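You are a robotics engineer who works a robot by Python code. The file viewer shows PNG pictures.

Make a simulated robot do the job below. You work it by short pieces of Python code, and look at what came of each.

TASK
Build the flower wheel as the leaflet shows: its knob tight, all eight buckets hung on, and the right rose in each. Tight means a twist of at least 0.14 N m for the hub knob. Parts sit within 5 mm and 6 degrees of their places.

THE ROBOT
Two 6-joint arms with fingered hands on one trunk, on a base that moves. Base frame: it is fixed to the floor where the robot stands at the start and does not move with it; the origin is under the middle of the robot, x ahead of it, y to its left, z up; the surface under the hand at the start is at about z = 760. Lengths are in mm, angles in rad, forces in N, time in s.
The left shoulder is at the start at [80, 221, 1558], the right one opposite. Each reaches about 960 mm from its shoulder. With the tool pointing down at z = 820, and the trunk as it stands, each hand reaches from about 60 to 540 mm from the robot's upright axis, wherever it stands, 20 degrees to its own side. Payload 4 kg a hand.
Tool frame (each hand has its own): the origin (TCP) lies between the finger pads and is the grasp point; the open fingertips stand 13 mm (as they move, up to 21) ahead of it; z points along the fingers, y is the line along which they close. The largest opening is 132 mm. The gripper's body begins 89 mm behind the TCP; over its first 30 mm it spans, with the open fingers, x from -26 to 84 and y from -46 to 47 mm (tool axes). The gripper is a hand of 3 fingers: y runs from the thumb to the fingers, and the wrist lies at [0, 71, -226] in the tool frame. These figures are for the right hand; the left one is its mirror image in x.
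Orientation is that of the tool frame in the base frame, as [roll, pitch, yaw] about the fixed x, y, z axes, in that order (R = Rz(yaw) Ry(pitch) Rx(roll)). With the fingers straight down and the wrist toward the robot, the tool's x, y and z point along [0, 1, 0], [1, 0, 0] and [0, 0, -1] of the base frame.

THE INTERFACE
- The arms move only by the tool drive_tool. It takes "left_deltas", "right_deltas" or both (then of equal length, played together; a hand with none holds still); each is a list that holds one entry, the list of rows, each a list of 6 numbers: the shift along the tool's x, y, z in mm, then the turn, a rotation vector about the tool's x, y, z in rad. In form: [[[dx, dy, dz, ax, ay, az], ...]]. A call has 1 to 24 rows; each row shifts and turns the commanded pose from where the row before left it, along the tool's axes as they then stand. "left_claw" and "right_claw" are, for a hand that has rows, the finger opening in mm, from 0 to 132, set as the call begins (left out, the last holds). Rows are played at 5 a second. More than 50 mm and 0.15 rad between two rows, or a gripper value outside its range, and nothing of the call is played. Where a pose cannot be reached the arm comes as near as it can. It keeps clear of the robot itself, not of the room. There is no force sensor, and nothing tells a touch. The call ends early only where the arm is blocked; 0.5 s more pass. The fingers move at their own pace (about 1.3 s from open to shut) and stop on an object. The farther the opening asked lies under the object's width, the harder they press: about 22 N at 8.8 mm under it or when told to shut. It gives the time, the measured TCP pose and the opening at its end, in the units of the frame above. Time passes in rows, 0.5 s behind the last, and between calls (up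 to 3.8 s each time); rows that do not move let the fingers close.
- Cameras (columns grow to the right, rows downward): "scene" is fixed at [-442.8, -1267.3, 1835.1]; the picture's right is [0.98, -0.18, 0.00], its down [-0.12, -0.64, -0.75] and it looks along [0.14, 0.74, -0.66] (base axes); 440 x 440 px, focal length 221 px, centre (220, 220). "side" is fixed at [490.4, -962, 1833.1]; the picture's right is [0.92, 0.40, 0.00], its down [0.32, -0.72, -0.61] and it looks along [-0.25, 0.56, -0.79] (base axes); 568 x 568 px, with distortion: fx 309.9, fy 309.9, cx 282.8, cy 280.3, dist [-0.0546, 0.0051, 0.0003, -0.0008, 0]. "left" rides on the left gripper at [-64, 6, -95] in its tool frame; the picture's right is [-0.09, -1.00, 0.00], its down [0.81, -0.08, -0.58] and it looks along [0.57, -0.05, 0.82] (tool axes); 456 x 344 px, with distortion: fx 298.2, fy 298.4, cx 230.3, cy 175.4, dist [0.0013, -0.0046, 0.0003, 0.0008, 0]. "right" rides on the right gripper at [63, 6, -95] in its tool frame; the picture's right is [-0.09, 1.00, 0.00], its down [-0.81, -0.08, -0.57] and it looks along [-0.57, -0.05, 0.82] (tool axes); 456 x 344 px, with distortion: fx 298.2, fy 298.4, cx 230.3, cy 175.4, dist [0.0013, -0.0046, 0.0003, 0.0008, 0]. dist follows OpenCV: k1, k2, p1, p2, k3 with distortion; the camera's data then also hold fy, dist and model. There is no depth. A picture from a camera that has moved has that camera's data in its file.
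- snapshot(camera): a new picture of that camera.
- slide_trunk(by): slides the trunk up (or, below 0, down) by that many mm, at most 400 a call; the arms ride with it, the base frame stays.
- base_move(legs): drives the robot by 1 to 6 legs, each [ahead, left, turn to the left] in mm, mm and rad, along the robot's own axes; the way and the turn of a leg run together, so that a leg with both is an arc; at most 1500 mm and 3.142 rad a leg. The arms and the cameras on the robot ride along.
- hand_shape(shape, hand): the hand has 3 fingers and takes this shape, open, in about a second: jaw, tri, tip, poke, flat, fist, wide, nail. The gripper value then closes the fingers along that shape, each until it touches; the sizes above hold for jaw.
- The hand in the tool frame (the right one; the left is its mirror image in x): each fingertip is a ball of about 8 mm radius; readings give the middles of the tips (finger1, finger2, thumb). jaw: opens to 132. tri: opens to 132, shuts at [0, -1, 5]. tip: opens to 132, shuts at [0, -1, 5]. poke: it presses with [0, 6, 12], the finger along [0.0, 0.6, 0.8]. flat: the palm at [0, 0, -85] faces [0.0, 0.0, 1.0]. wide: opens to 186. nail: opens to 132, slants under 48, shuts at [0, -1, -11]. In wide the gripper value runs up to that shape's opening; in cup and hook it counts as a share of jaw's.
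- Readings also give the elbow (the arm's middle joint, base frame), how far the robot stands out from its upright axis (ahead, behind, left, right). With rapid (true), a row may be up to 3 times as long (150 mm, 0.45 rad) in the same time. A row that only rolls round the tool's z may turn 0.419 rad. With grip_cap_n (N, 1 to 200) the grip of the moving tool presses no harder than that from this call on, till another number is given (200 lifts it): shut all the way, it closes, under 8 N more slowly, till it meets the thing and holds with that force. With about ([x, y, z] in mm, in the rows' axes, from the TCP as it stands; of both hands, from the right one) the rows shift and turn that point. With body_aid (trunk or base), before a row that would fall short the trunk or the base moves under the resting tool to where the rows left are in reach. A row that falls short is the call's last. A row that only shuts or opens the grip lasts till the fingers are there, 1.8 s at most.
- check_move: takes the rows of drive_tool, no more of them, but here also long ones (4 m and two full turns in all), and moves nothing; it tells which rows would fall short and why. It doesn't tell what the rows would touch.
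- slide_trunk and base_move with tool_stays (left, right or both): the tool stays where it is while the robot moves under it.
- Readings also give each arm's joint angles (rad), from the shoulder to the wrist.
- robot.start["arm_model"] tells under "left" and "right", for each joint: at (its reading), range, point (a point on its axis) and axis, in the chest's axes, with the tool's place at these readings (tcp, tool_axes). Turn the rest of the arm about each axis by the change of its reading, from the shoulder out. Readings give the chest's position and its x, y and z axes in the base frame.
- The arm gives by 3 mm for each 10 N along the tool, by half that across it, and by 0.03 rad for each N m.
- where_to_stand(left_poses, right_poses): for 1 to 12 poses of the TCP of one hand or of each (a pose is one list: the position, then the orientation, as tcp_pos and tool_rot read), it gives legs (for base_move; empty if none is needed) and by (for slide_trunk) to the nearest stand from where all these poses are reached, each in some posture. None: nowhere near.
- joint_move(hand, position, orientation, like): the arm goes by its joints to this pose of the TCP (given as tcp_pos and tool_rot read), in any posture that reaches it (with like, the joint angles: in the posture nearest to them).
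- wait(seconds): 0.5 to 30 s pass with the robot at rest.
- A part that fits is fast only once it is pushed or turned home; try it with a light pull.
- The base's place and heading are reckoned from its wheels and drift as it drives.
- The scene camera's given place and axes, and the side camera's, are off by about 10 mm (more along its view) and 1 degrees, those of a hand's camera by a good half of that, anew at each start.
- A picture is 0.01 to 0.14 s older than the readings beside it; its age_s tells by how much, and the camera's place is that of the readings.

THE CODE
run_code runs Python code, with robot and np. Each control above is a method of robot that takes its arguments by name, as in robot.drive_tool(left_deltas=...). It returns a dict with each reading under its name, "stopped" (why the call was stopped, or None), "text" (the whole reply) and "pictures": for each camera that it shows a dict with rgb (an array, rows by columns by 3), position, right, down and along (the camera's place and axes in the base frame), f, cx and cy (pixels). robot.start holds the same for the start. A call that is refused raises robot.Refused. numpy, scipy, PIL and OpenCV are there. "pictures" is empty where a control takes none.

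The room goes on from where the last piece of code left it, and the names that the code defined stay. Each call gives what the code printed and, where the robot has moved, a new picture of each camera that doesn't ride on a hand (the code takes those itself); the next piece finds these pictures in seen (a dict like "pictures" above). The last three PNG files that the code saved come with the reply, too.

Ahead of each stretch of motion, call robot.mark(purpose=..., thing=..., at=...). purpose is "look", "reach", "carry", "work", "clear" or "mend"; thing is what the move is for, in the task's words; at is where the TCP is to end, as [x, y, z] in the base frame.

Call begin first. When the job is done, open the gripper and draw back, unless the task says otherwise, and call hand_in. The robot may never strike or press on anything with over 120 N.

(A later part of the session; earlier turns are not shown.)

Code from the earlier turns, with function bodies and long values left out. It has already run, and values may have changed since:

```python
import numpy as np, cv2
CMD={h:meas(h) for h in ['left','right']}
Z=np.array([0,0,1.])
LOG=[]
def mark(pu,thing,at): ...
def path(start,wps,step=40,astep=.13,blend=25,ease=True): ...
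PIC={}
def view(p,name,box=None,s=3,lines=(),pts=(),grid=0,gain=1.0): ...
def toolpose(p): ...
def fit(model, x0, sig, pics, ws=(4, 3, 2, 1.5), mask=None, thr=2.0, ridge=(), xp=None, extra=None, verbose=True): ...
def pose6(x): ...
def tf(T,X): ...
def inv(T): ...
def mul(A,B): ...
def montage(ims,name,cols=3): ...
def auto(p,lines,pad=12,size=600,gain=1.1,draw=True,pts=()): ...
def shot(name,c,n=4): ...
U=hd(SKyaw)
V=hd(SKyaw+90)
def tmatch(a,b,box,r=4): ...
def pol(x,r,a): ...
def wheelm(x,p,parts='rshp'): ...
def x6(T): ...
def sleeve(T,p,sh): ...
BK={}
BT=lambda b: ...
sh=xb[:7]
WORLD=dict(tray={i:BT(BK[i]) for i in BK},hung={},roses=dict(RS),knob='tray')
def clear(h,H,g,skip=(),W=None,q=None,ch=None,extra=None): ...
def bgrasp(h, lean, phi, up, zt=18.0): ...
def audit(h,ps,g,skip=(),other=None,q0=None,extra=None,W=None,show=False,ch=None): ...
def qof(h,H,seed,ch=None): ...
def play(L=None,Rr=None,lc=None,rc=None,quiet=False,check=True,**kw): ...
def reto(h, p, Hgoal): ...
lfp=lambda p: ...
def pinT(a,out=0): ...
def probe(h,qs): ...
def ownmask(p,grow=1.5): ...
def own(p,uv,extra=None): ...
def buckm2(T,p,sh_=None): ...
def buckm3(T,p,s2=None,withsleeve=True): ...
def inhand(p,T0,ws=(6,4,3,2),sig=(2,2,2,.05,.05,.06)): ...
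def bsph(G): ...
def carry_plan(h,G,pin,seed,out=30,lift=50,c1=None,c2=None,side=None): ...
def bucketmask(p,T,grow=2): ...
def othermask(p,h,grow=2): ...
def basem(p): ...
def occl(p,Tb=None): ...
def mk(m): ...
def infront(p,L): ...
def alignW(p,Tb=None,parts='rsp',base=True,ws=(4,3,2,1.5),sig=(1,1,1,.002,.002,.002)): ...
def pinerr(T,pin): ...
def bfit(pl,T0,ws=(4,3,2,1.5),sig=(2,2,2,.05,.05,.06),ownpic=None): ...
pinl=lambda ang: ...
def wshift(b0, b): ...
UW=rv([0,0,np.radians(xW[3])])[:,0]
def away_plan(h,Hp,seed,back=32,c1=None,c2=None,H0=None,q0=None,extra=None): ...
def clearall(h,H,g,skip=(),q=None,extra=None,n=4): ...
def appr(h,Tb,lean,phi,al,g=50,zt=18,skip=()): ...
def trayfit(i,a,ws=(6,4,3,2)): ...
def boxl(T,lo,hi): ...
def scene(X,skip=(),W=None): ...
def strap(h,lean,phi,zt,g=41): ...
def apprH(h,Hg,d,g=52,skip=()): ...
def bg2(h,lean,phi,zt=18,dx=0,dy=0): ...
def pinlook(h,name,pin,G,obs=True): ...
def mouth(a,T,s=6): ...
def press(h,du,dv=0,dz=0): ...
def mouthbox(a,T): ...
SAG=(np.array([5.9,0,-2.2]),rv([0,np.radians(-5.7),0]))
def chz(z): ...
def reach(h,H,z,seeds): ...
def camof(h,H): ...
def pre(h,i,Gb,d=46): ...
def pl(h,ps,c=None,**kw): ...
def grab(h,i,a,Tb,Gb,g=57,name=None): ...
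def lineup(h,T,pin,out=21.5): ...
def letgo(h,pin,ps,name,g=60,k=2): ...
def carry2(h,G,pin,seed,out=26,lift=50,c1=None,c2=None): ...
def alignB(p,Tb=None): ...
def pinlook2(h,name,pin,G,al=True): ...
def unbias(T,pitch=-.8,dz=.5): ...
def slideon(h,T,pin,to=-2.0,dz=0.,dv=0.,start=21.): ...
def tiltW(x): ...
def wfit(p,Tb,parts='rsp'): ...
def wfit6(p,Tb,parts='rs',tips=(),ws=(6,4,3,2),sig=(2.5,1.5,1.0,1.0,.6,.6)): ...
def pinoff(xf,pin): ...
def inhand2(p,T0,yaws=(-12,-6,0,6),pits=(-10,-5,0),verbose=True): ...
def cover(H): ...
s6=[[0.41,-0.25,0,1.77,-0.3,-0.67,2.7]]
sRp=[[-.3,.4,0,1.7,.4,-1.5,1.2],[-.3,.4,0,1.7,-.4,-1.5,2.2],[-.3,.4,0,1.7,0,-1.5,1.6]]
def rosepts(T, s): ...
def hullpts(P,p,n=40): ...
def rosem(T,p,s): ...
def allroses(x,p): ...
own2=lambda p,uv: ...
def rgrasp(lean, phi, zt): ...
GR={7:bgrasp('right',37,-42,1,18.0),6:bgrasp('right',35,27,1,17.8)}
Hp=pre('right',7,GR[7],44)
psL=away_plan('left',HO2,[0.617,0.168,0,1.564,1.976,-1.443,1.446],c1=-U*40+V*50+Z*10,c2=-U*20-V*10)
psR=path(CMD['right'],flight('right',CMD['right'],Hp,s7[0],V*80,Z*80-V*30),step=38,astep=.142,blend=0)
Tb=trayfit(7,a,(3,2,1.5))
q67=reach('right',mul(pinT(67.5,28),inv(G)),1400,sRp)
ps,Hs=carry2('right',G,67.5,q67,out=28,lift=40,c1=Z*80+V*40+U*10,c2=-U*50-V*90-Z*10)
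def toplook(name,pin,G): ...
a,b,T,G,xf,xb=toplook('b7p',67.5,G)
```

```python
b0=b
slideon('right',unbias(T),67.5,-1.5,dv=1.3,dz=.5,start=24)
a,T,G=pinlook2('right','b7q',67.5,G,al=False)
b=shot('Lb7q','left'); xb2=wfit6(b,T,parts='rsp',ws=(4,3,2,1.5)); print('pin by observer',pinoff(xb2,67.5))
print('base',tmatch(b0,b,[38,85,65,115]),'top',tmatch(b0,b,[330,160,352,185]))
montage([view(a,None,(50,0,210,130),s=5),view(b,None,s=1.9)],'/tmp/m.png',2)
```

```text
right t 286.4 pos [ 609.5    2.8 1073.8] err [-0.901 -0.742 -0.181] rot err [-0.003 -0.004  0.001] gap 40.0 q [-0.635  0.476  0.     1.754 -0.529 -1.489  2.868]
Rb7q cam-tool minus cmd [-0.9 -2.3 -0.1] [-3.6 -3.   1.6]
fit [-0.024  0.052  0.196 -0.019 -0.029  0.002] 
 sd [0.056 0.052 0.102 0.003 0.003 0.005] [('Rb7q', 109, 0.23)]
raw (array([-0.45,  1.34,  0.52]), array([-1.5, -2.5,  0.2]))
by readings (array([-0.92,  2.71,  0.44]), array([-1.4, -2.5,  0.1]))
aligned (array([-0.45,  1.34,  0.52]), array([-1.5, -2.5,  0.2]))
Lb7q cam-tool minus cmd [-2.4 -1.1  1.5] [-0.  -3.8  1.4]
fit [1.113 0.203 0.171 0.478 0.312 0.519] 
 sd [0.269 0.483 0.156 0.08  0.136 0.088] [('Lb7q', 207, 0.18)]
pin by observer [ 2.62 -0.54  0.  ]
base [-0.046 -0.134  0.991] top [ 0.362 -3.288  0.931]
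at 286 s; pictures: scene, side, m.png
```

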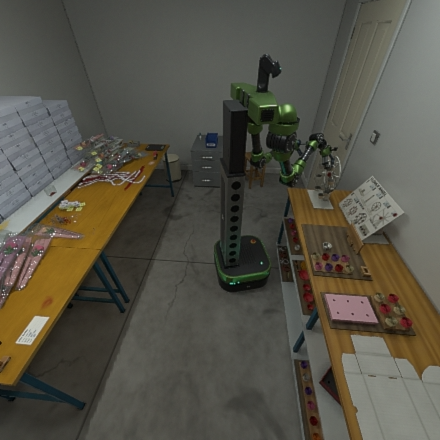

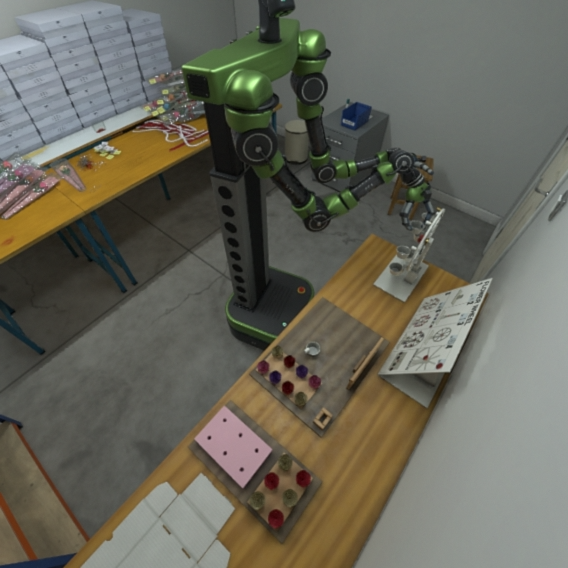

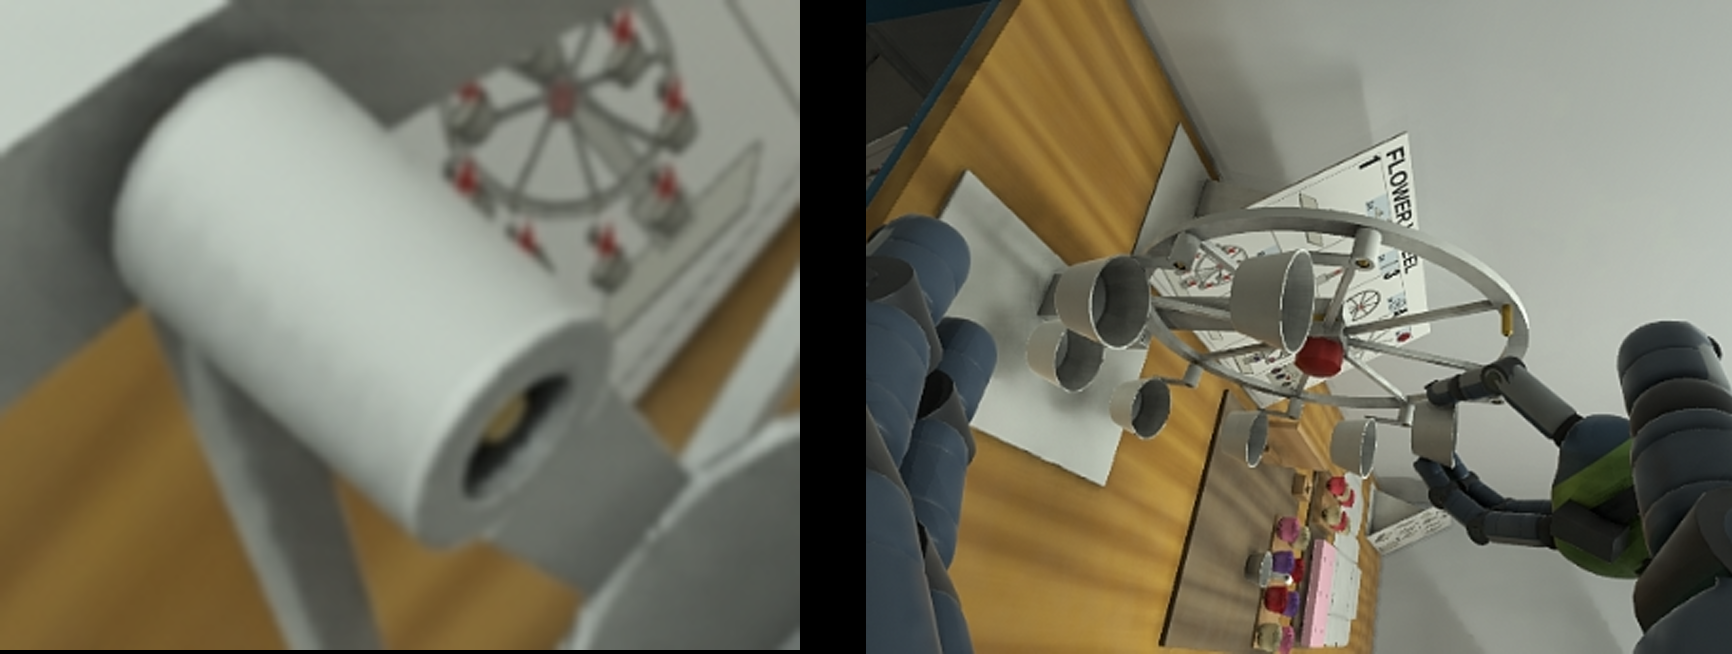

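```python
a1,b1=a,b
press('right',3.0,0,0.3)
a,T,G=pinlook2('right','b7r',67.5,G,al=False)
b=shot('Lb7r','left'); xb2=wfit6(b,T,parts='rsp',ws=(4,3,2,1.5)); print('pin by observer',pinoff(xb2,67.5))
print('base',tmatch(b0,b,[38,85,65,115]),tmatch(b0,b,[112,235,140,262]),'top',tmatch(b1,b,[330,156,352,181]))
montage([view(x,None,(50,0,210,130),s=5) for x in (a1,a)],'/tmp/m.png',2)
```

```text
right t 287.1 pos [ 611.2    2.  1074.6] err [-2.091 -0.736  0.319] rot err [-0.003 -0.004  0.001] gap 39.7 q [-0.632  0.48   0.     1.749 -0.527 -1.487  2.864]
Rb7r cam-tool minus cmd [-1.1 -1.8  1. ] [-1.4 -4.9  1.7]
fit [ 0.564  0.257 -0.011 -0.012  0.007 -0.012] 
 sd [0.057 0.052 0.115 0.003 0.003 0.005] [('Rb7r', 110, 0.21)]
raw (array([2.93, 1.93, 1.61]), array([-2. , -2.2, -0.5]))
by readings (array([1.65, 2.68, 0.96]), array([-2. , -2.2, -0.6]))
aligned (array([2.93, 1.93, 1.61]), array([-2. , -2.2, -0.5]))
Lb7r cam-tool minus cmd [-2.3 -1.   1.5] [-0.1 -3.8  1.3]
fit [1.26  0.318 0.246 0.443 0.049 0.604] 
 sd [0.273 0.488 0.155 0.081 0.143 0.09 ] [('Lb7r', 204, 0.2)]
pin by observer [2.91 0.13 0.33]
base [-0.018 -0.081  0.992] [ 0.025 -0.019  0.994] top [ 0.081 -0.359  0.981]
at 287 s; pictures: scene, side, m.png
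```

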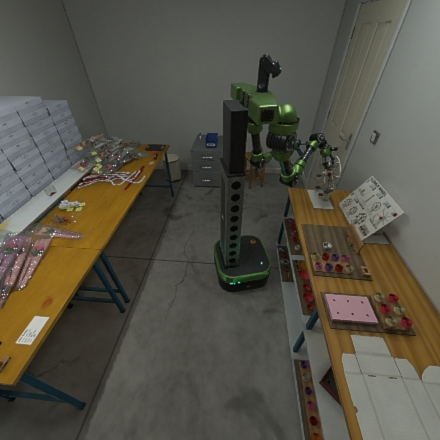

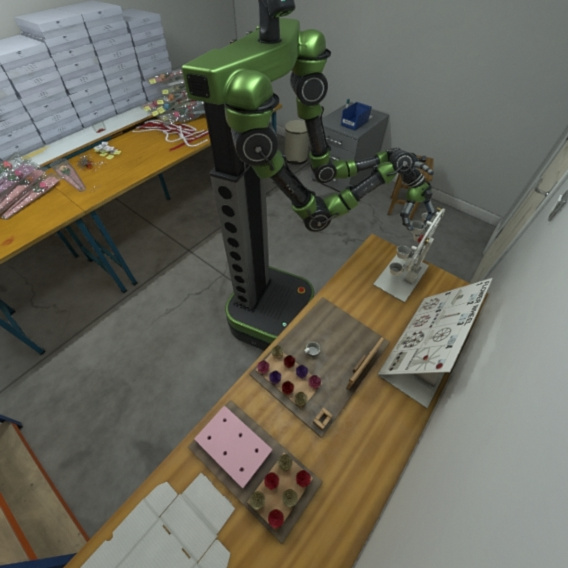

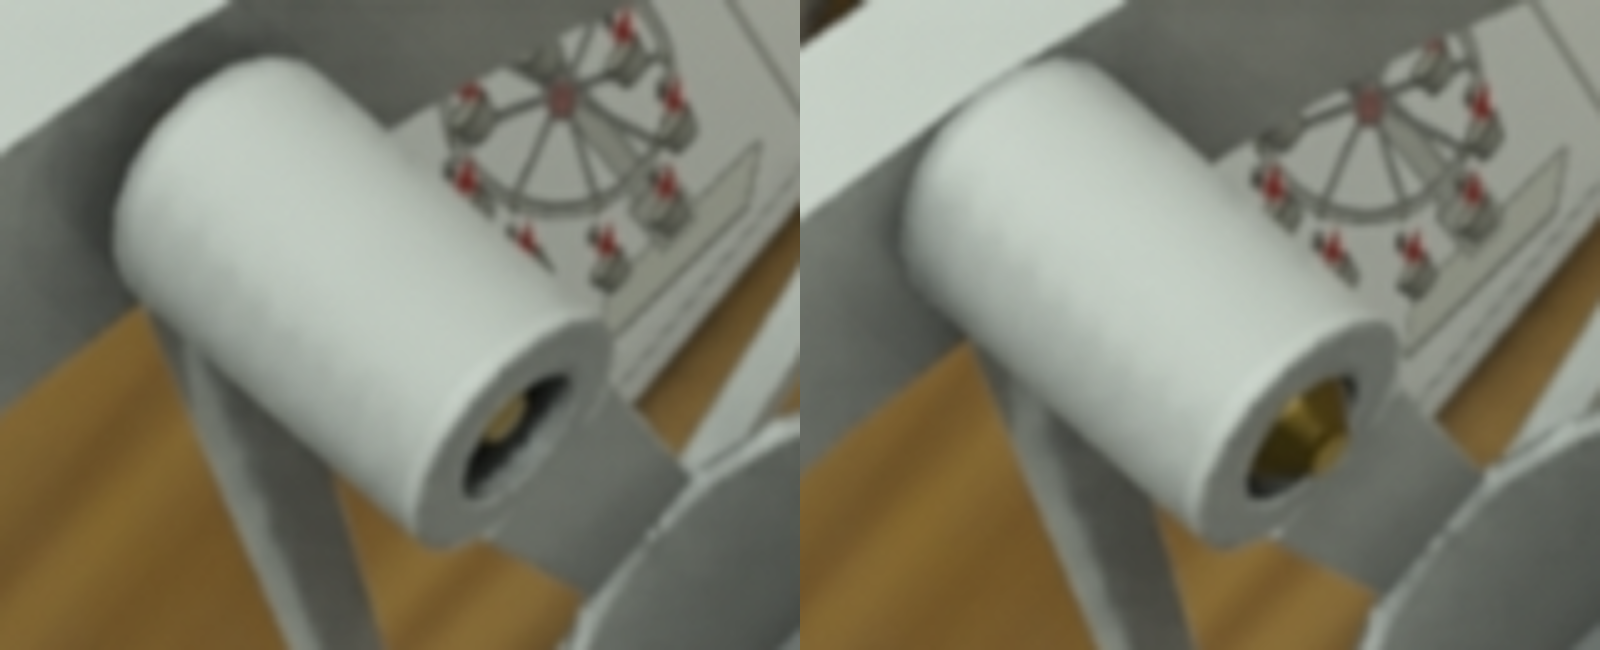

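```python
a1=a; H0=CMD['right']
seq=[(H0[0]+UW*d,H0[1]) for d in (.9,.9,-.6,-2.0,-2.6)]
mark('work','bucket',seq[-1][0]); pl('right',seq)
a=shot('Rb7s','right')
b=shot('Lb7s','left'); xb2=wfit6(b,T,parts='rsp',ws=(4,3,2,1.5)); print('pin by observer',pinoff(xb2,67.5))
montage([view(x,None,(50,0,210,130),s=5) for x in (a1,a)],'/tmp/m.png',2)
```

```text
right t 288.4 pos [ 610.4    3.2 1074.7] err [-0.387 -0.234  0.419] rot err [-0.003 -0.004  0.001] gap 39.7 q [-0.635  0.478  0.     1.752 -0.529 -1.489  2.866]
Rb7s cam-tool minus cmd [-1.9 -1.1  0.5] [-1.4 -5.5  2. ]
Lb7s cam-tool minus cmd [-2.4 -1.   1.6] [-0.1 -3.9  1.3]
fit [0.671 0.428 0.156 0.565 0.013 0.17 ] 
 sd [0.277 0.495 0.155 0.081 0.14  0.088] [('Lb7s', 204, 0.17)]
pin by observer [1.52 0.28 0.18]
at 288 s; pictures: scene, side, m.png
```

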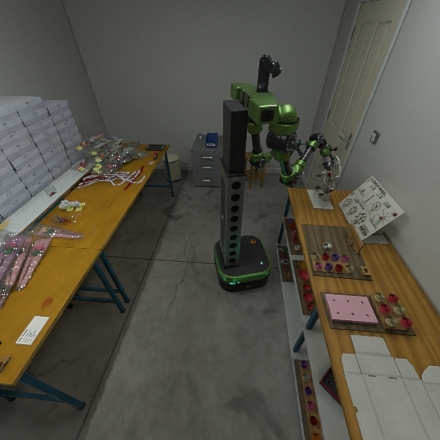

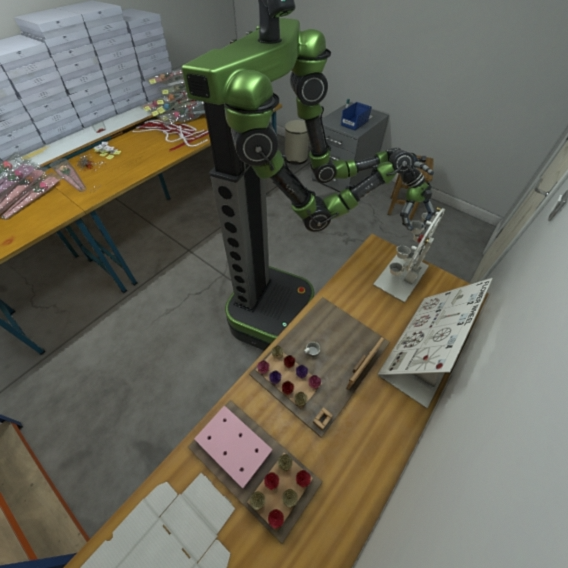

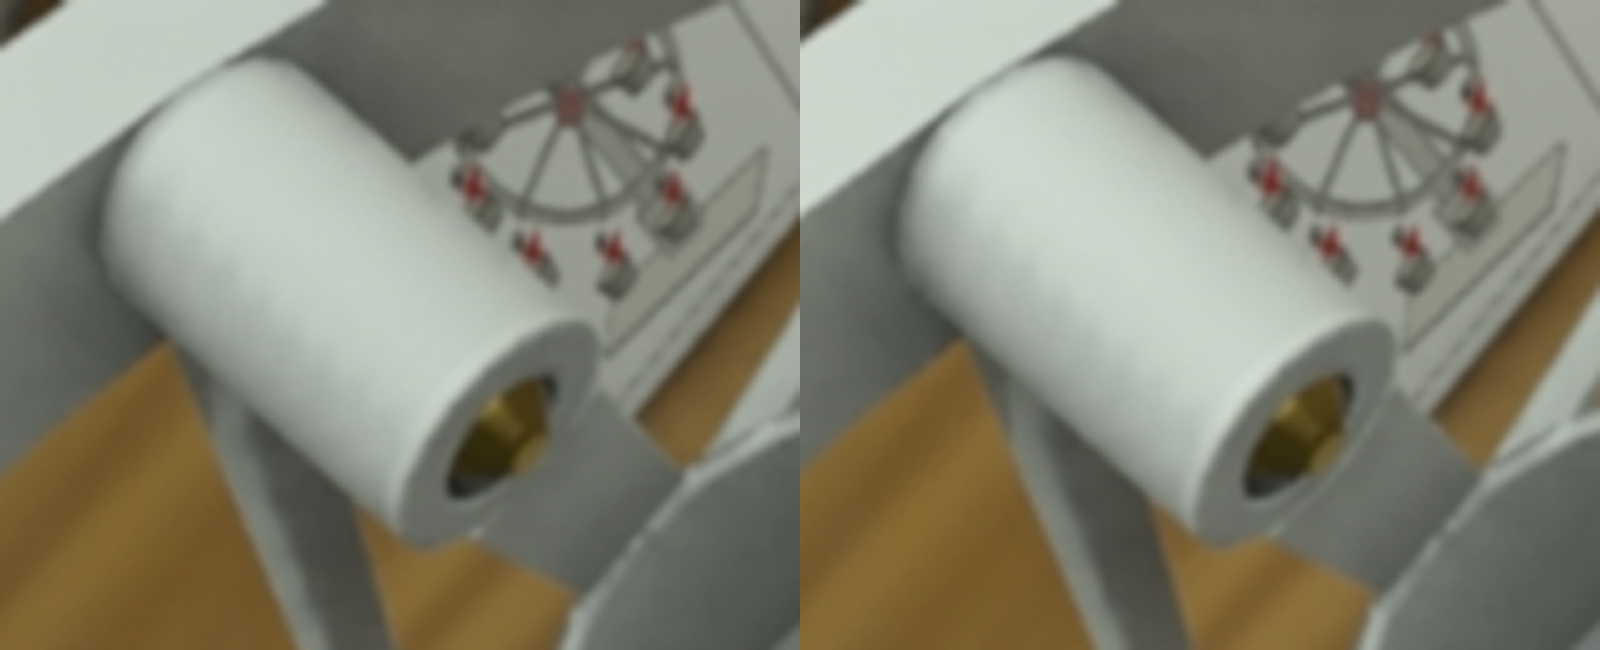

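```python
WORLD['hung'][67.5]=mul(pinT(67.5),SAG)
import io,contextlib
x=fit(lambda x,p:buckm2(pose6([x[0],x[1],x[3],x[2],0,0]),p)[:1],[*BK[6],768.5],[3,3,.1,.5],[PIC['Rb7']],ws=(8,6,4,2),mask=own,ridge=(0,)); BK[6]=(x[0],x[1],BK[6][2]); WORLD['tray'][6]=BT(BK[6])
Hp=pre('right',6,GR[6]); print(qof('right',Hp,s6[0]),clearall('right',mul(BT(BK[6]),GR[6]),58,n=4))
ps=away_plan('right',Hp,s6[0],c1=-U*40-V*110,c2=Z*110+U*30)
Q=audit('right',ps,60,show=True)
```

```text
fit [ 401.523 -466.556 -116.816  768.509] 
 sd [0.088 0.079 0.1   0.229] [('Rb7', 43, 0.11)]
[ 0.365 -0.299  0.     1.953 -0.252 -0.792  2.641] [('table', 2.9, [-12.0, 37.0, 4.0]), ('b6', 4.3, [12.0, 37.0, 4.0]), ('red1', 46.2, [12.0, 37.0, 4.0]), ('cream1', 63.4, [12.0, 43.0, -10.0])]
0 [ 602.   14. 1091.] [-0.66  0.51  1.76 -0.54 -1.53  2.87] 7 h67.5 167 161
1 [ 581.    4. 1100.] [-0.67  0.43  1.9  -0.54 -1.53  2.85] 8 h67.5 191 145
2 [ 565.  -28. 1093.] [-0.64  0.31  2.05 -0.51 -1.47  2.84] 5 h67.5 230 127
3 [ 550.  -61. 1084.] [-0.6   0.2   2.16 -0.49 -1.42  2.82] 16 h67.5 266 114
4 [ 537.  -95. 1074.] [-0.55  0.11  2.23 -0.48 -1.37  2.81] 40 h67.5 300 104
5 [ 525. -127. 1062.] [-0.49  0.03  2.28 -0.46 -1.33  2.8 ] 52 h22.5 332 96
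6 [ 513. -161. 1050.] [-0.43 -0.05  2.32 -0.44 -1.29  2.79] 66 h22.5 363 89
7 [ 502. -193. 1035.] [-0.37 -0.11  2.34 -0.43 -1.25  2.77] 83 h22.5 393 82
8 [ 491. -224. 1019.] [-0.29 -0.16  2.34 -0.41 -1.21  2.76] 103 h22.5 421 75
9 [ 481. -257. 1006.] [-0.21 -0.21  2.34 -0.4  -1.17  2.75] 129 h22.5 449 67
10 [ 470. -288.  989.] [-0.13 -0.24  2.32 -0.38 -1.13  2.74] 157 h22.5 476 59
11 [ 460. -319.  971.] [-0.05 -0.27  2.29 -0.37 -1.09  2.73] 159 rack 496 51
12 [ 449. -349.  952.] [ 0.04 -0.28  2.25 -0.35 -1.05  2.72] 147 rack 515 43
13 [ 439. -378.  931.] [ 0.13 -0.29  2.2  -0.33 -1.    2.7 ] 129 b6 536 36
14 [ 428. -405.  907.] [ 0.21 -0.29  2.14 -0.31 -0.95  2.69] 98 b6 558 31
15 [ 417. -428.  881.] [ 0.29 -0.29  2.07 -0.29 -0.9   2.67] 64 b6 580 27
16 [ 407. -442.  848.] [ 0.35 -0.3   1.99 -0.26 -0.82  2.65] 36 b6 599 24
17 [ 403. -444.  834.] [ 0.36 -0.3   1.95 -0.25 -0.79  2.64] 26 b6 605 22
right n 18 ikerr 0.000 margin 0.14 step 0.15 clear 5 h67.5 @2 hands 167 elbow 22 q [ 0.36 -0.3   1.95 -0.25 -0.79  2.64]
at 288 s; pictures: none, as the robot has not moved
```

```python
ps=away_plan('right',Hp,s6[0],back=42,c1=-U*70-V*70+Z*15,c2=Z*110+U*30)
Q=audit('right',ps,60); print([round(clear('right',H,60)[0]) for H in ps[:7]])
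ah,T=letgo('right',67.5,ps,'Rb7x')
ok=np.abs(pinerr(T,67.5)[0]).max()<6
if ok:
    mark('reach','bucket',Hp[0]); pl('right',ps[2:]+[Hp],57)
    a=shot('Rb6','right'); Tb=trayfit(6,a); print(clearall('right',mul(Tb,GR[6]),57,n=4))
    montage([view(ah,None,s=2,lines=buckm3(T,ah)),view(a,None,s=2,lines=buckm2(Tb,a))],'/tmp/m.png',2)
else: view(ah,'/tmp/m.png',s=2,lines=buckm3(T,ah))
```

```text
right n 19 ikerr 0.000 margin 0.14 step 0.20 clear 8 h67.5 @0 hands 167 elbow 22 q [ 0.36 -0.3   1.95 -0.25 -0.79  2.64]
[8, 22, 18, 17, 35, 57, 64]
right t 290.8 pos [ 584.4   20.1 1112. ] err [ 0.716 -1.175  2.064] rot err [ 0.001 -0.    -0.003] gap 59.7 q [-0.696  0.489  0.     1.855 -0.56  -1.574  2.857]
Rb7x cam-tool minus cmd [-0.7 -3.   1. ] [-0.5 -2.4 -0.6]
hung (array([-3.16,  0.47,  1.75]), array([-1.3, -6.8, -2.1]))
right t 294.9 pos [ 403.2 -444.3  830.9] err [ 0.349 -0.118 -3.447] rot err [-0.     0.    -0.004] gap 57.5 q [ 0.361 -0.307  0.     1.948 -0.265 -0.777  2.655]
Rb6 cam-tool minus cmd [-0.1  0.1 -4.8] [-1.2 -1.6 -0.8]
fit [ 403.215 -466.11  -116.79   767.736] 
 sd [0.058 0.07  0.163 0.213] [('Rb6', 61, 0.14)]
[('b6', 1.9, [12.0, 36.0, 4.0]), ('table', 3.7, [-12.0, 36.0, 4.0]), ('red1', 47.2, [12.0, 36.0, 4.0]), ('purple1', 63.2, [12.0, 36.0, 4.0])]
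at 295 s; pictures: scene, side, m.png
```

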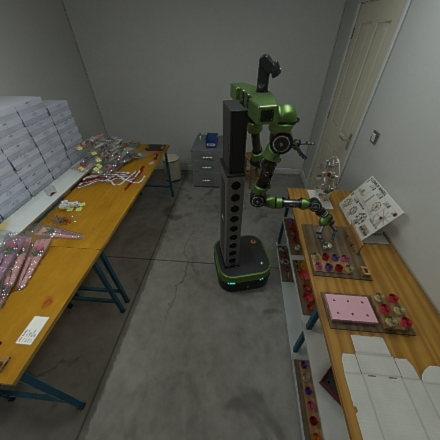

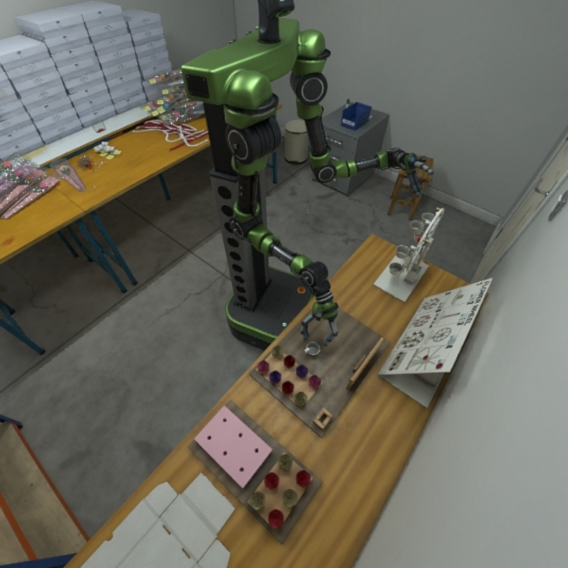

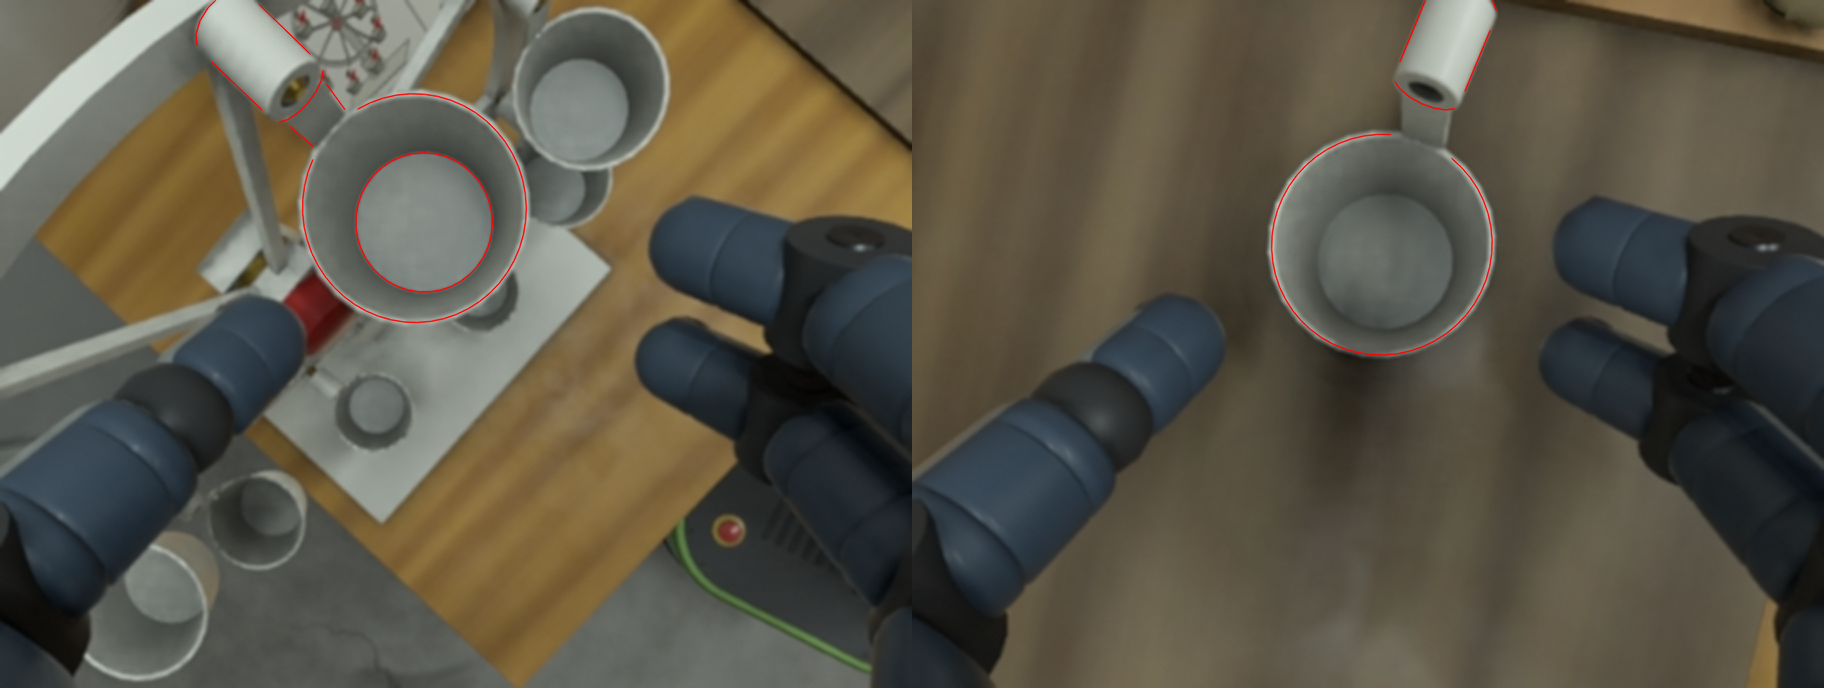

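```python
def grab2(h,i,a,Tb,Gb,g=57):
    Hg=mul(Tb,Gb); H1=reto(h,a,Hg); H1=((H1[0]+Hg[0])/2,H1[1])
    mark('reach','bucket',Hg[0])
    Hm=(H1[0]+(Z*.6-H1[1][:,2]*.45)*22,H1[1])
    pl(h,path(CMD[h],[Hm,H1],step=11,blend=6),g,quiet=True)
    a=shot(h[0].upper()+'b%df'%i,h); Tb=trayfit(i,a,(4,3,2)); e=toolpose(a)[0]-mul(Tb,Gb)[0]; print('off',e)
    rows_=[CMD[h]]*5
    if np.abs(e).max()>1.8: pl(h,[(CMD[h][0]-e,CMD[h][1])],quiet=True)
    pl(h,[CMD[h]]*5,28,grip_cap_n=18)
    a=shot(h[0].upper()+'b%dg'%i,h); T=inhand(a,(Tb[0]+Z*1.5,Tb[1]))
    if (fit.data[0][2]>0).sum()<80: T=inhand2(a,(Tb[0]+Z*1.5,Tb[1]))
    G=mul(inv(toolpose(a)),T); print(x6(T),x6(Tb)); print(x6(G),x6(inv(Gb)))
    view(a,'/tmp/a.png',s=2,lines=buckm3(T,a)); WORLD['tray'].pop(i)
    return a,T,G
BK[6]=tuple(x6(Tb)[[0,1,3]])
a,T,G=grab2('right',6,a,Tb,GR[6])
q112=reach('right',mul(pinT(112.5,28),inv(G)),1400,sRp); print(q112)
ps,Hs=carry2('right',G,112.5,q112,out=28,lift=40,c1=Z*90+V*30+U*40,c2=-U*70-V*90-Z*10)
Q=audit('right',ps,41,extra=bsph(G),show=True)
```

```text
Rb6f cam-tool minus cmd [-1.6 -0.6 -0.7] [-3.  -2.4 -3.2]
fit [ 402.029 -466.939 -116.832  768.73 ] 
 sd [0.052 0.049 0.14  0.134] [('Rb6f', 55, 0.27)]
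off [-0.418  0.159  0.652]
right t 299.1 pos [ 402.2 -463.8  790.4] err [-2.44  -0.239 -1.211] rot err [-0.001 -0.001 -0.005] gap 41.2 q [ 0.426 -0.274  0.     1.806 -0.222 -0.654  2.599]
Rb6g cam-tool minus cmd [-2.  -0.9 -1.1] [-3.  -2.3 -3.1]
fit [-0.784 -0.246 -1.156  0.019 -0.011  0.025] 
 sd [0.067 0.043 0.141 0.004 0.003 0.006] [('Rb6g', 102, 0.26)]
[ 401.488 -467.541  769.079 -115.433    1.067   -0.622] [ 402.029 -466.939  768.73  -116.832    0.       0.   ]
[ -9.809   1.125  19.249  30.037 158.888  -6.006] [-10.21    1.4    19.081  31.882 157.04   -6.695]
[-0.508  0.422  0.     1.845  0.479 -1.511  1.845]
0 [ 405. -464.  812.] [ 0.43 -0.27  1.86 -0.2  -0.72  2.57] 23 table 626 28
1 [ 410. -456.  844.] [ 0.41 -0.27  1.95 -0.16 -0.81  2.52] 54 table 616 27
2 [ 422. -436.  869.] [ 0.37 -0.28  2.03 -0.11 -0.87  2.47] 79 table 601 26
3 [ 430. -408.  888.] [ 0.31 -0.3   2.11 -0.07 -0.92  2.43] 98 table 584 23
4 [ 437. -379.  904.] [ 0.25 -0.32  2.17 -0.03 -0.96  2.39] 115 table 568 22
5 [ 443. -349.  920.] [ 0.18 -0.33  2.22 -0.   -0.99  2.36] 130 table 552 24
6 [ 451. -319.  936.] [ 0.11 -0.33  2.27  0.03 -1.03  2.33] 146 table 529 29
7 [ 457. -288.  949.] [ 0.04 -0.33  2.31  0.05 -1.06  2.3 ] 160 table 505 34
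8 [ 461. -256.  961.] [-0.04 -0.33  2.34  0.08 -1.09  2.27] 140 h22.5 481 40
9 [ 467. -225.  975.] [-0.1  -0.31  2.36  0.11 -1.12  2.25] 113 h22.5 454 47
10 [ 473. -193.  985.] [-0.17 -0.29  2.37  0.13 -1.15  2.22] 94 h22.5 427 55
11 [ 479. -160.  994.] [-0.24 -0.25  2.37  0.16 -1.18  2.19] 77 h22.5 400 62
12 [ 486. -128. 1007.] [-0.3  -0.21  2.37  0.18 -1.21  2.17] 63 h22.5 369 69
13 [ 492.  -97. 1020.] [-0.35 -0.17  2.37  0.21 -1.24  2.14] 53 h22.5 338 74
14 [ 500.  -65. 1029.] [-0.4  -0.11  2.34  0.23 -1.27  2.11] 46 h22.5 307 81
15 [ 508.  -33. 1039.] [-0.45 -0.05  2.31  0.26 -1.31  2.09] 46 h22.5 276 87
16 [ 517.   -1. 1049.] [-0.49  0.02  2.27  0.29 -1.34  2.06] 35 h67.5 245 94
17 [ 528.   31. 1058.] [-0.52  0.1   2.21  0.32 -1.38  2.02] 22 h67.5 214 103
18 [ 540.   62. 1066.] [-0.55  0.18  2.13  0.36 -1.42  1.99] 31 h67.5 183 114
19 [ 558.   90. 1074.] [-0.56  0.28  2.03  0.4  -1.48  1.94] 37 h67.5 151 131
20 [ 582.  108. 1077.] [-0.54  0.38  1.91  0.45 -1.52  1.88] 33 wheel 126 152
21 [ 595.  105. 1076.] [-0.52  0.41  1.87  0.47 -1.52  1.86] 20 wheel 123 159
22 [ 599.  104. 1076.] [-0.52  0.41  1.86  0.47 -1.52  1.86] 16 wheel 123 161
23 [ 602.  104. 1076.] [-0.51  0.42  1.86  0.48 -1.51  1.85] 13 wheel 122 163
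24 [ 604.  103. 1076.] [-0.51  0.42  1.85  0.48 -1.51  1.85] 10 wheel 122 164
25 [ 605.  102. 1076.] [-0.51  0.42  1.85  0.48 -1.51  1.85] 9 wheel 122 165
right n 26 ikerr 0.000 margin 0.19 step 0.12 clear 9 wheel @25 hands 122 elbow 22 q [-0.51  0.42  1.85  0.48 -1.51  1.85]
at 299 s; pictures: scene, side, a.png
```

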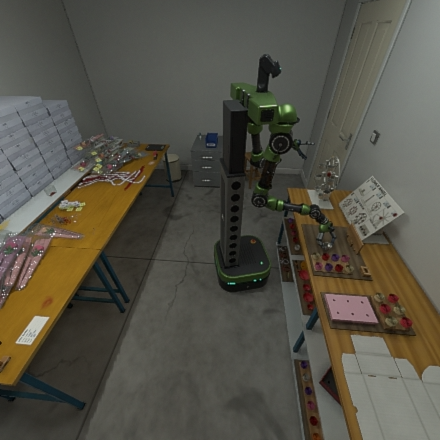

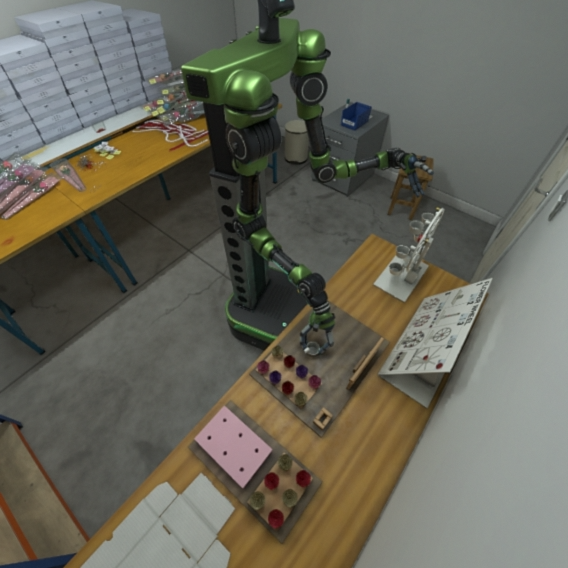

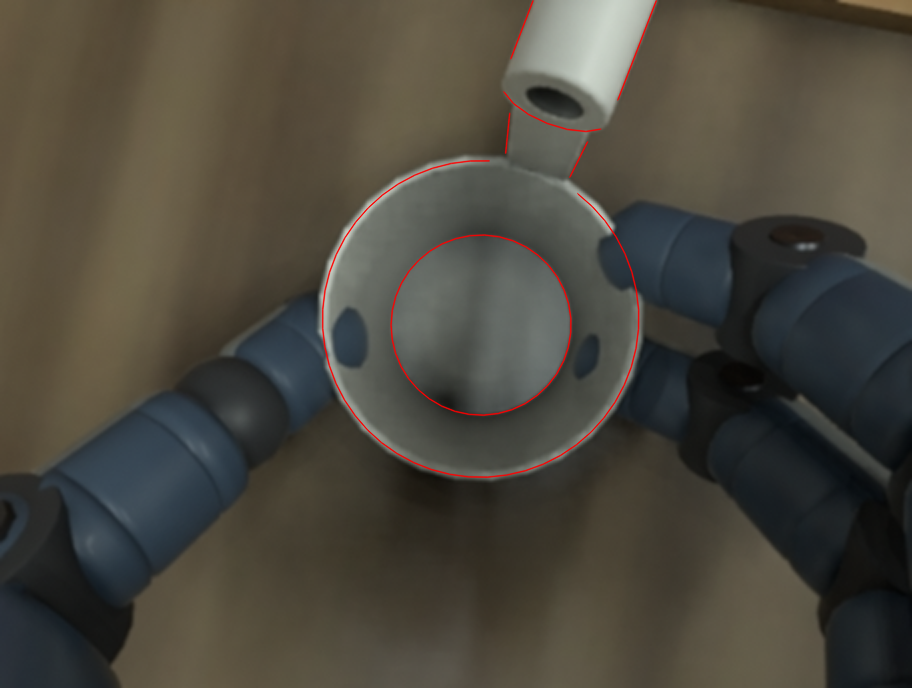

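```python
ps,Hs=carry2('right',G,112.5,q112,out=29,lift=40,c1=Z*90+V*30+U*40,c2=-U*90-V*70-Z*10)
Q=audit('right',ps,41,extra=bsph(G)); print([round(clear('right',H,41,extra=bsph(G))[0]) for H in ps[12:]])
mark('carry','bucket',Hs[0]); pl('right',ps)
a,b,T,G,xf,xb=toplook('b6p',112.5,G)
```

```text
right n 26 ikerr 0.000 margin 0.18 step 0.13 clear 10 wheel @25 hands 122 elbow 21 q [-0.51  0.42  1.85  0.48 -1.51  1.85]
[69, 59, 53, 53, 41, 30, 38, 43, 34, 21, 17, 14, 11, 10]
right t 305.8 pos [ 603.9  102.3 1076. ] err [-0.592 -0.402 -0.425] rot err [ 0.005  0.003 -0.002] gap 39.7 q [-0.517  0.414  0.     1.869  0.473 -1.517  1.859]
Rb6p cam-tool minus cmd [-0.2 -1.1 -0.4] [ 3.1  3.  -0. ]
fit [ 0.587  0.764 -0.471 -0.003 -0.012 -0.006] 
 sd [0.046 0.07  0.146 0.004 0.003 0.006] [('Rb6p', 101, 0.24)]
raw (array([-28.83,  -0.42,  -0.66]), array([-0.1, -0.5, -0.3]))
by readings (array([-29.41,   0.01,  -0.65]), array([ 0. , -0.5, -0.4]))
aligned (array([-28.83,  -0.42,  -0.66]), array([-0.1, -0.5, -0.3]))
fit [ 0.143  0.855 -0.125  0.178 -0.107 -0.58 ] 
 sd [0.284 0.15  0.682 0.117 0.191 0.124] [('Rb6p', 58, 0.2)]
pin by own cam [-1.23  1.04 -0.35]
Lb6p cam-tool minus cmd [-2.3 -1.   1.5] [-0.1 -3.7  1.3]
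fit [-0.285 -0.241 -0.025 -0.062  0.218 -0.566] 
 sd [0.282 0.508 0.166 0.084 0.156 0.092] [('Lb6p', 201, 0.18)]
pin by observer [-1.42 -0.68  0.03]
both (array([-28.81,  -0.37,  -0.76]), array([ 0.1, -0.5, -0.1]))
at 306 s; pictures: scene, side, m.png
```

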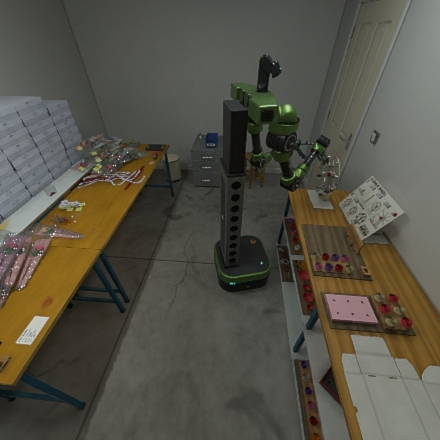

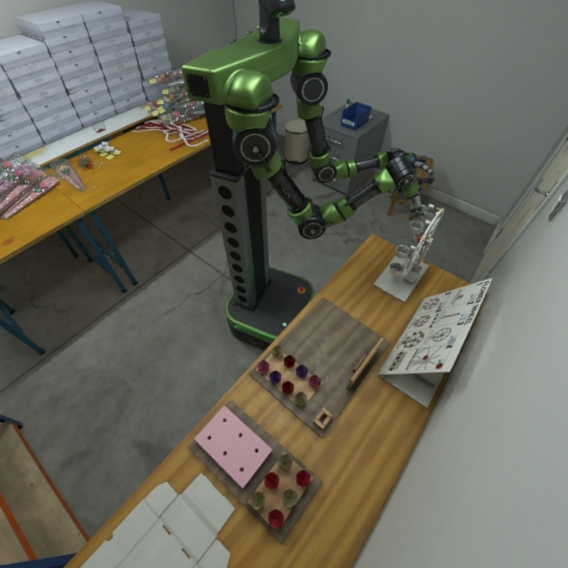

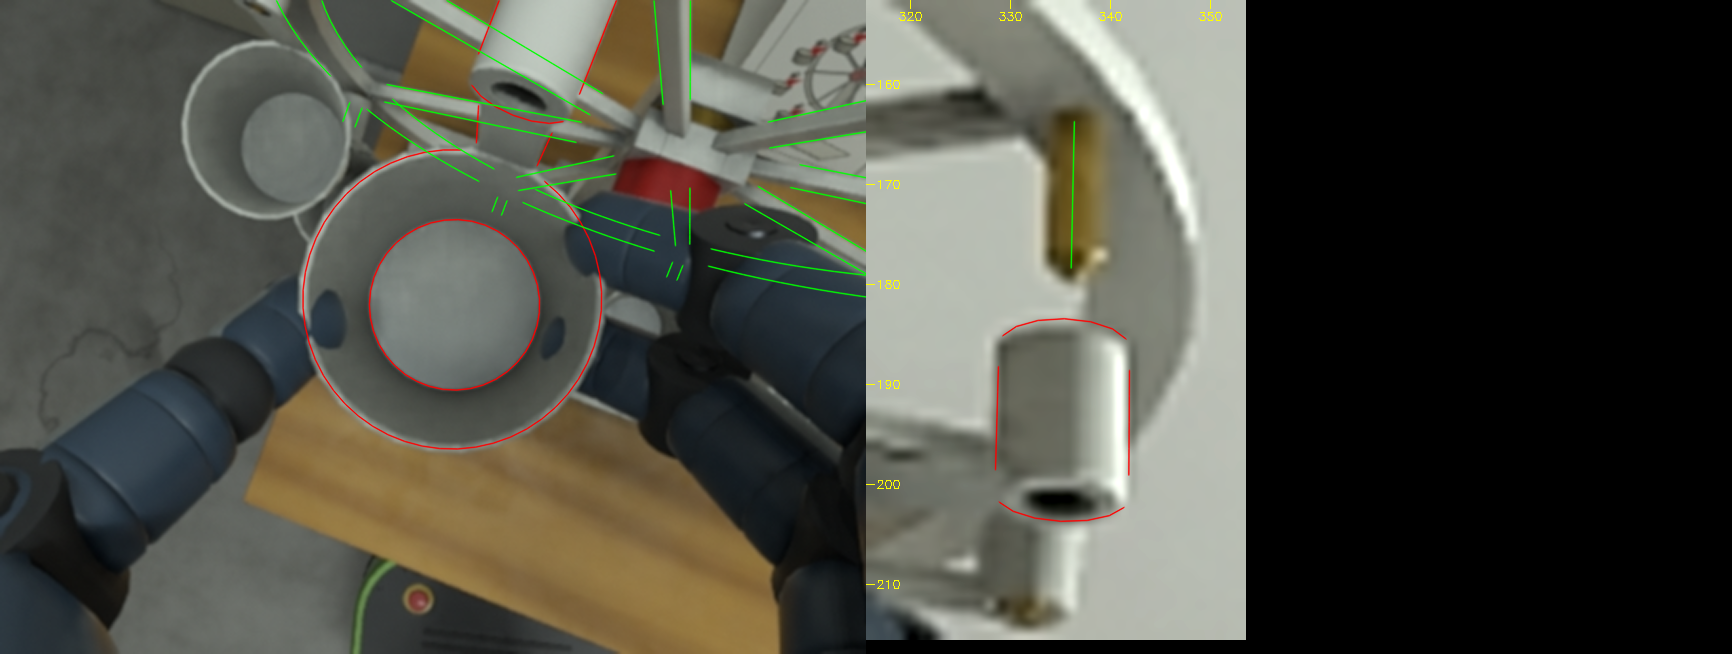

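```python
b0=b
slideon('right',unbias(T),112.5,-3.6,dv=.8,dz=-.2,start=24)
a,T,G=pinlook2('right','b6q',112.5,G,al=False)
b=shot('Lb6q','left'); xb2=wfit6(b,T,parts='rsp',ws=(4,3,2,1.5)); print('pin by observer',pinoff(xb2,112.5))
print('base',tmatch(b0,b,[38,85,65,115]),tmatch(b0,b,[112,235,140,262]))
montage([view(a,None,(210,0,350,110),s=5),view(b,None,(315,145,360,195),s=11)],'/tmp/m.png',2)
```

```text
right t 308.6 pos [ 635.3   93.9 1078.5] err [-0.864 -0.997  1.437] rot err [ 0.002 -0.003 -0.006] gap 39.5 q [-0.471  0.466  0.     1.785  0.501 -1.503  1.808]
Rb6q cam-tool minus cmd [ 0.1 -1.7  1.8] [ 0.7 -1.5 -6.8]
fit [-0.349  0.435 -0.102  0.015 -0.07  -0.014] 
 sd [0.045 0.071 0.149 0.004 0.002 0.006] [('Rb6q', 101, 0.25)]
raw (array([ 0.73, -0.77,  5.35]), array([ 0.8, -5.1, -1.2]))
by readings (array([-0.38, -0.35,  5.01]), array([ 0.9, -5.1, -1.1]))
aligned (array([ 0.73, -0.77,  5.35]), array([ 0.8, -5.1, -1.2]))
Lb6q cam-tool minus cmd [-2.5 -0.9  1.7] [-0.2 -4.   1.3]
fit [ 3.151 -0.899  0.128  2.488  0.078  0.181] 
 sd [0.53  0.884 0.359 0.132 0.158 0.152] [('Lb6q', 149, 0.56)]
pin by observer [ 1.41 -1.63  0.23]
base [0.248 0.111 0.984] [ 1.921 -0.059  0.98 ]
at 309 s; pictures: scene, side, m.png
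```

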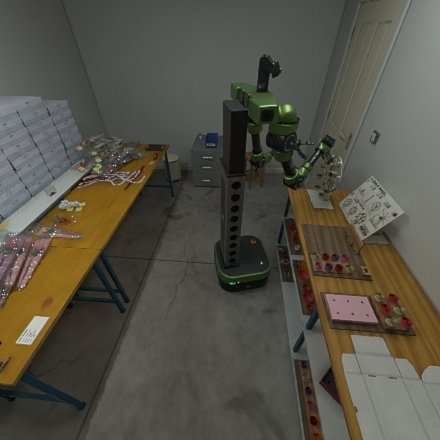

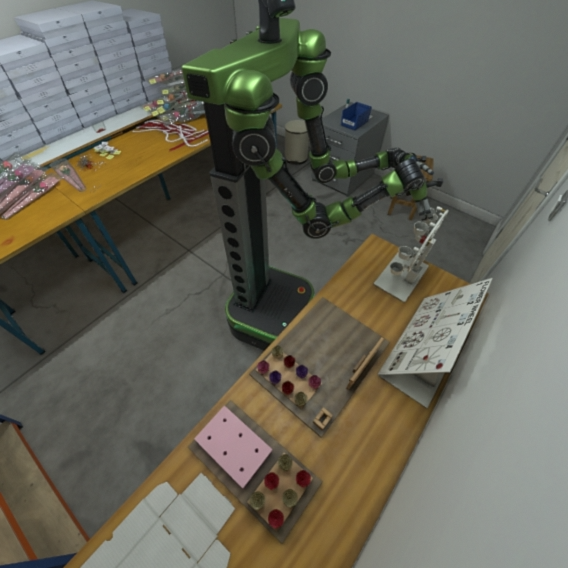

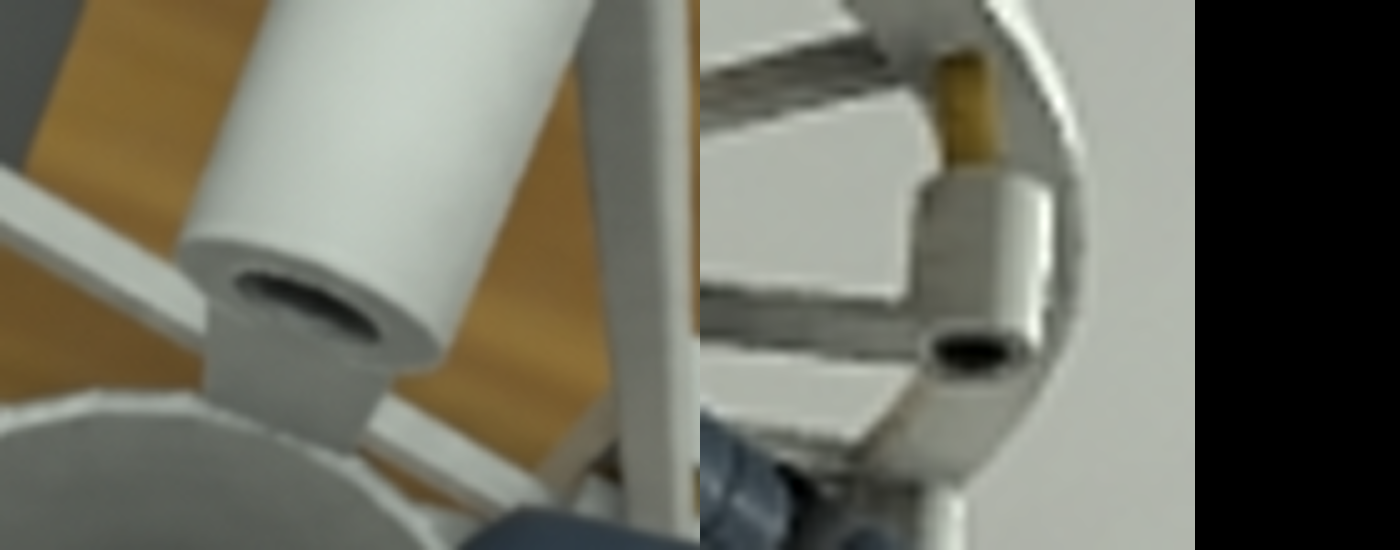

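```python
montage([view(b0,None,s=2),view(b,None,s=2)],'/tmp/m.png',2)
print([ (l['clock'],l['right_tcp_pos']) for l in LOG[-3:]])
```

```text
[(302.3, [477.2, -124.3, 1005.7]), (305.8, [603.9, 102.3, 1076.0]), (308.6, [635.3, 93.9, 1078.5])]
at 309 s; pictures: m.png
```

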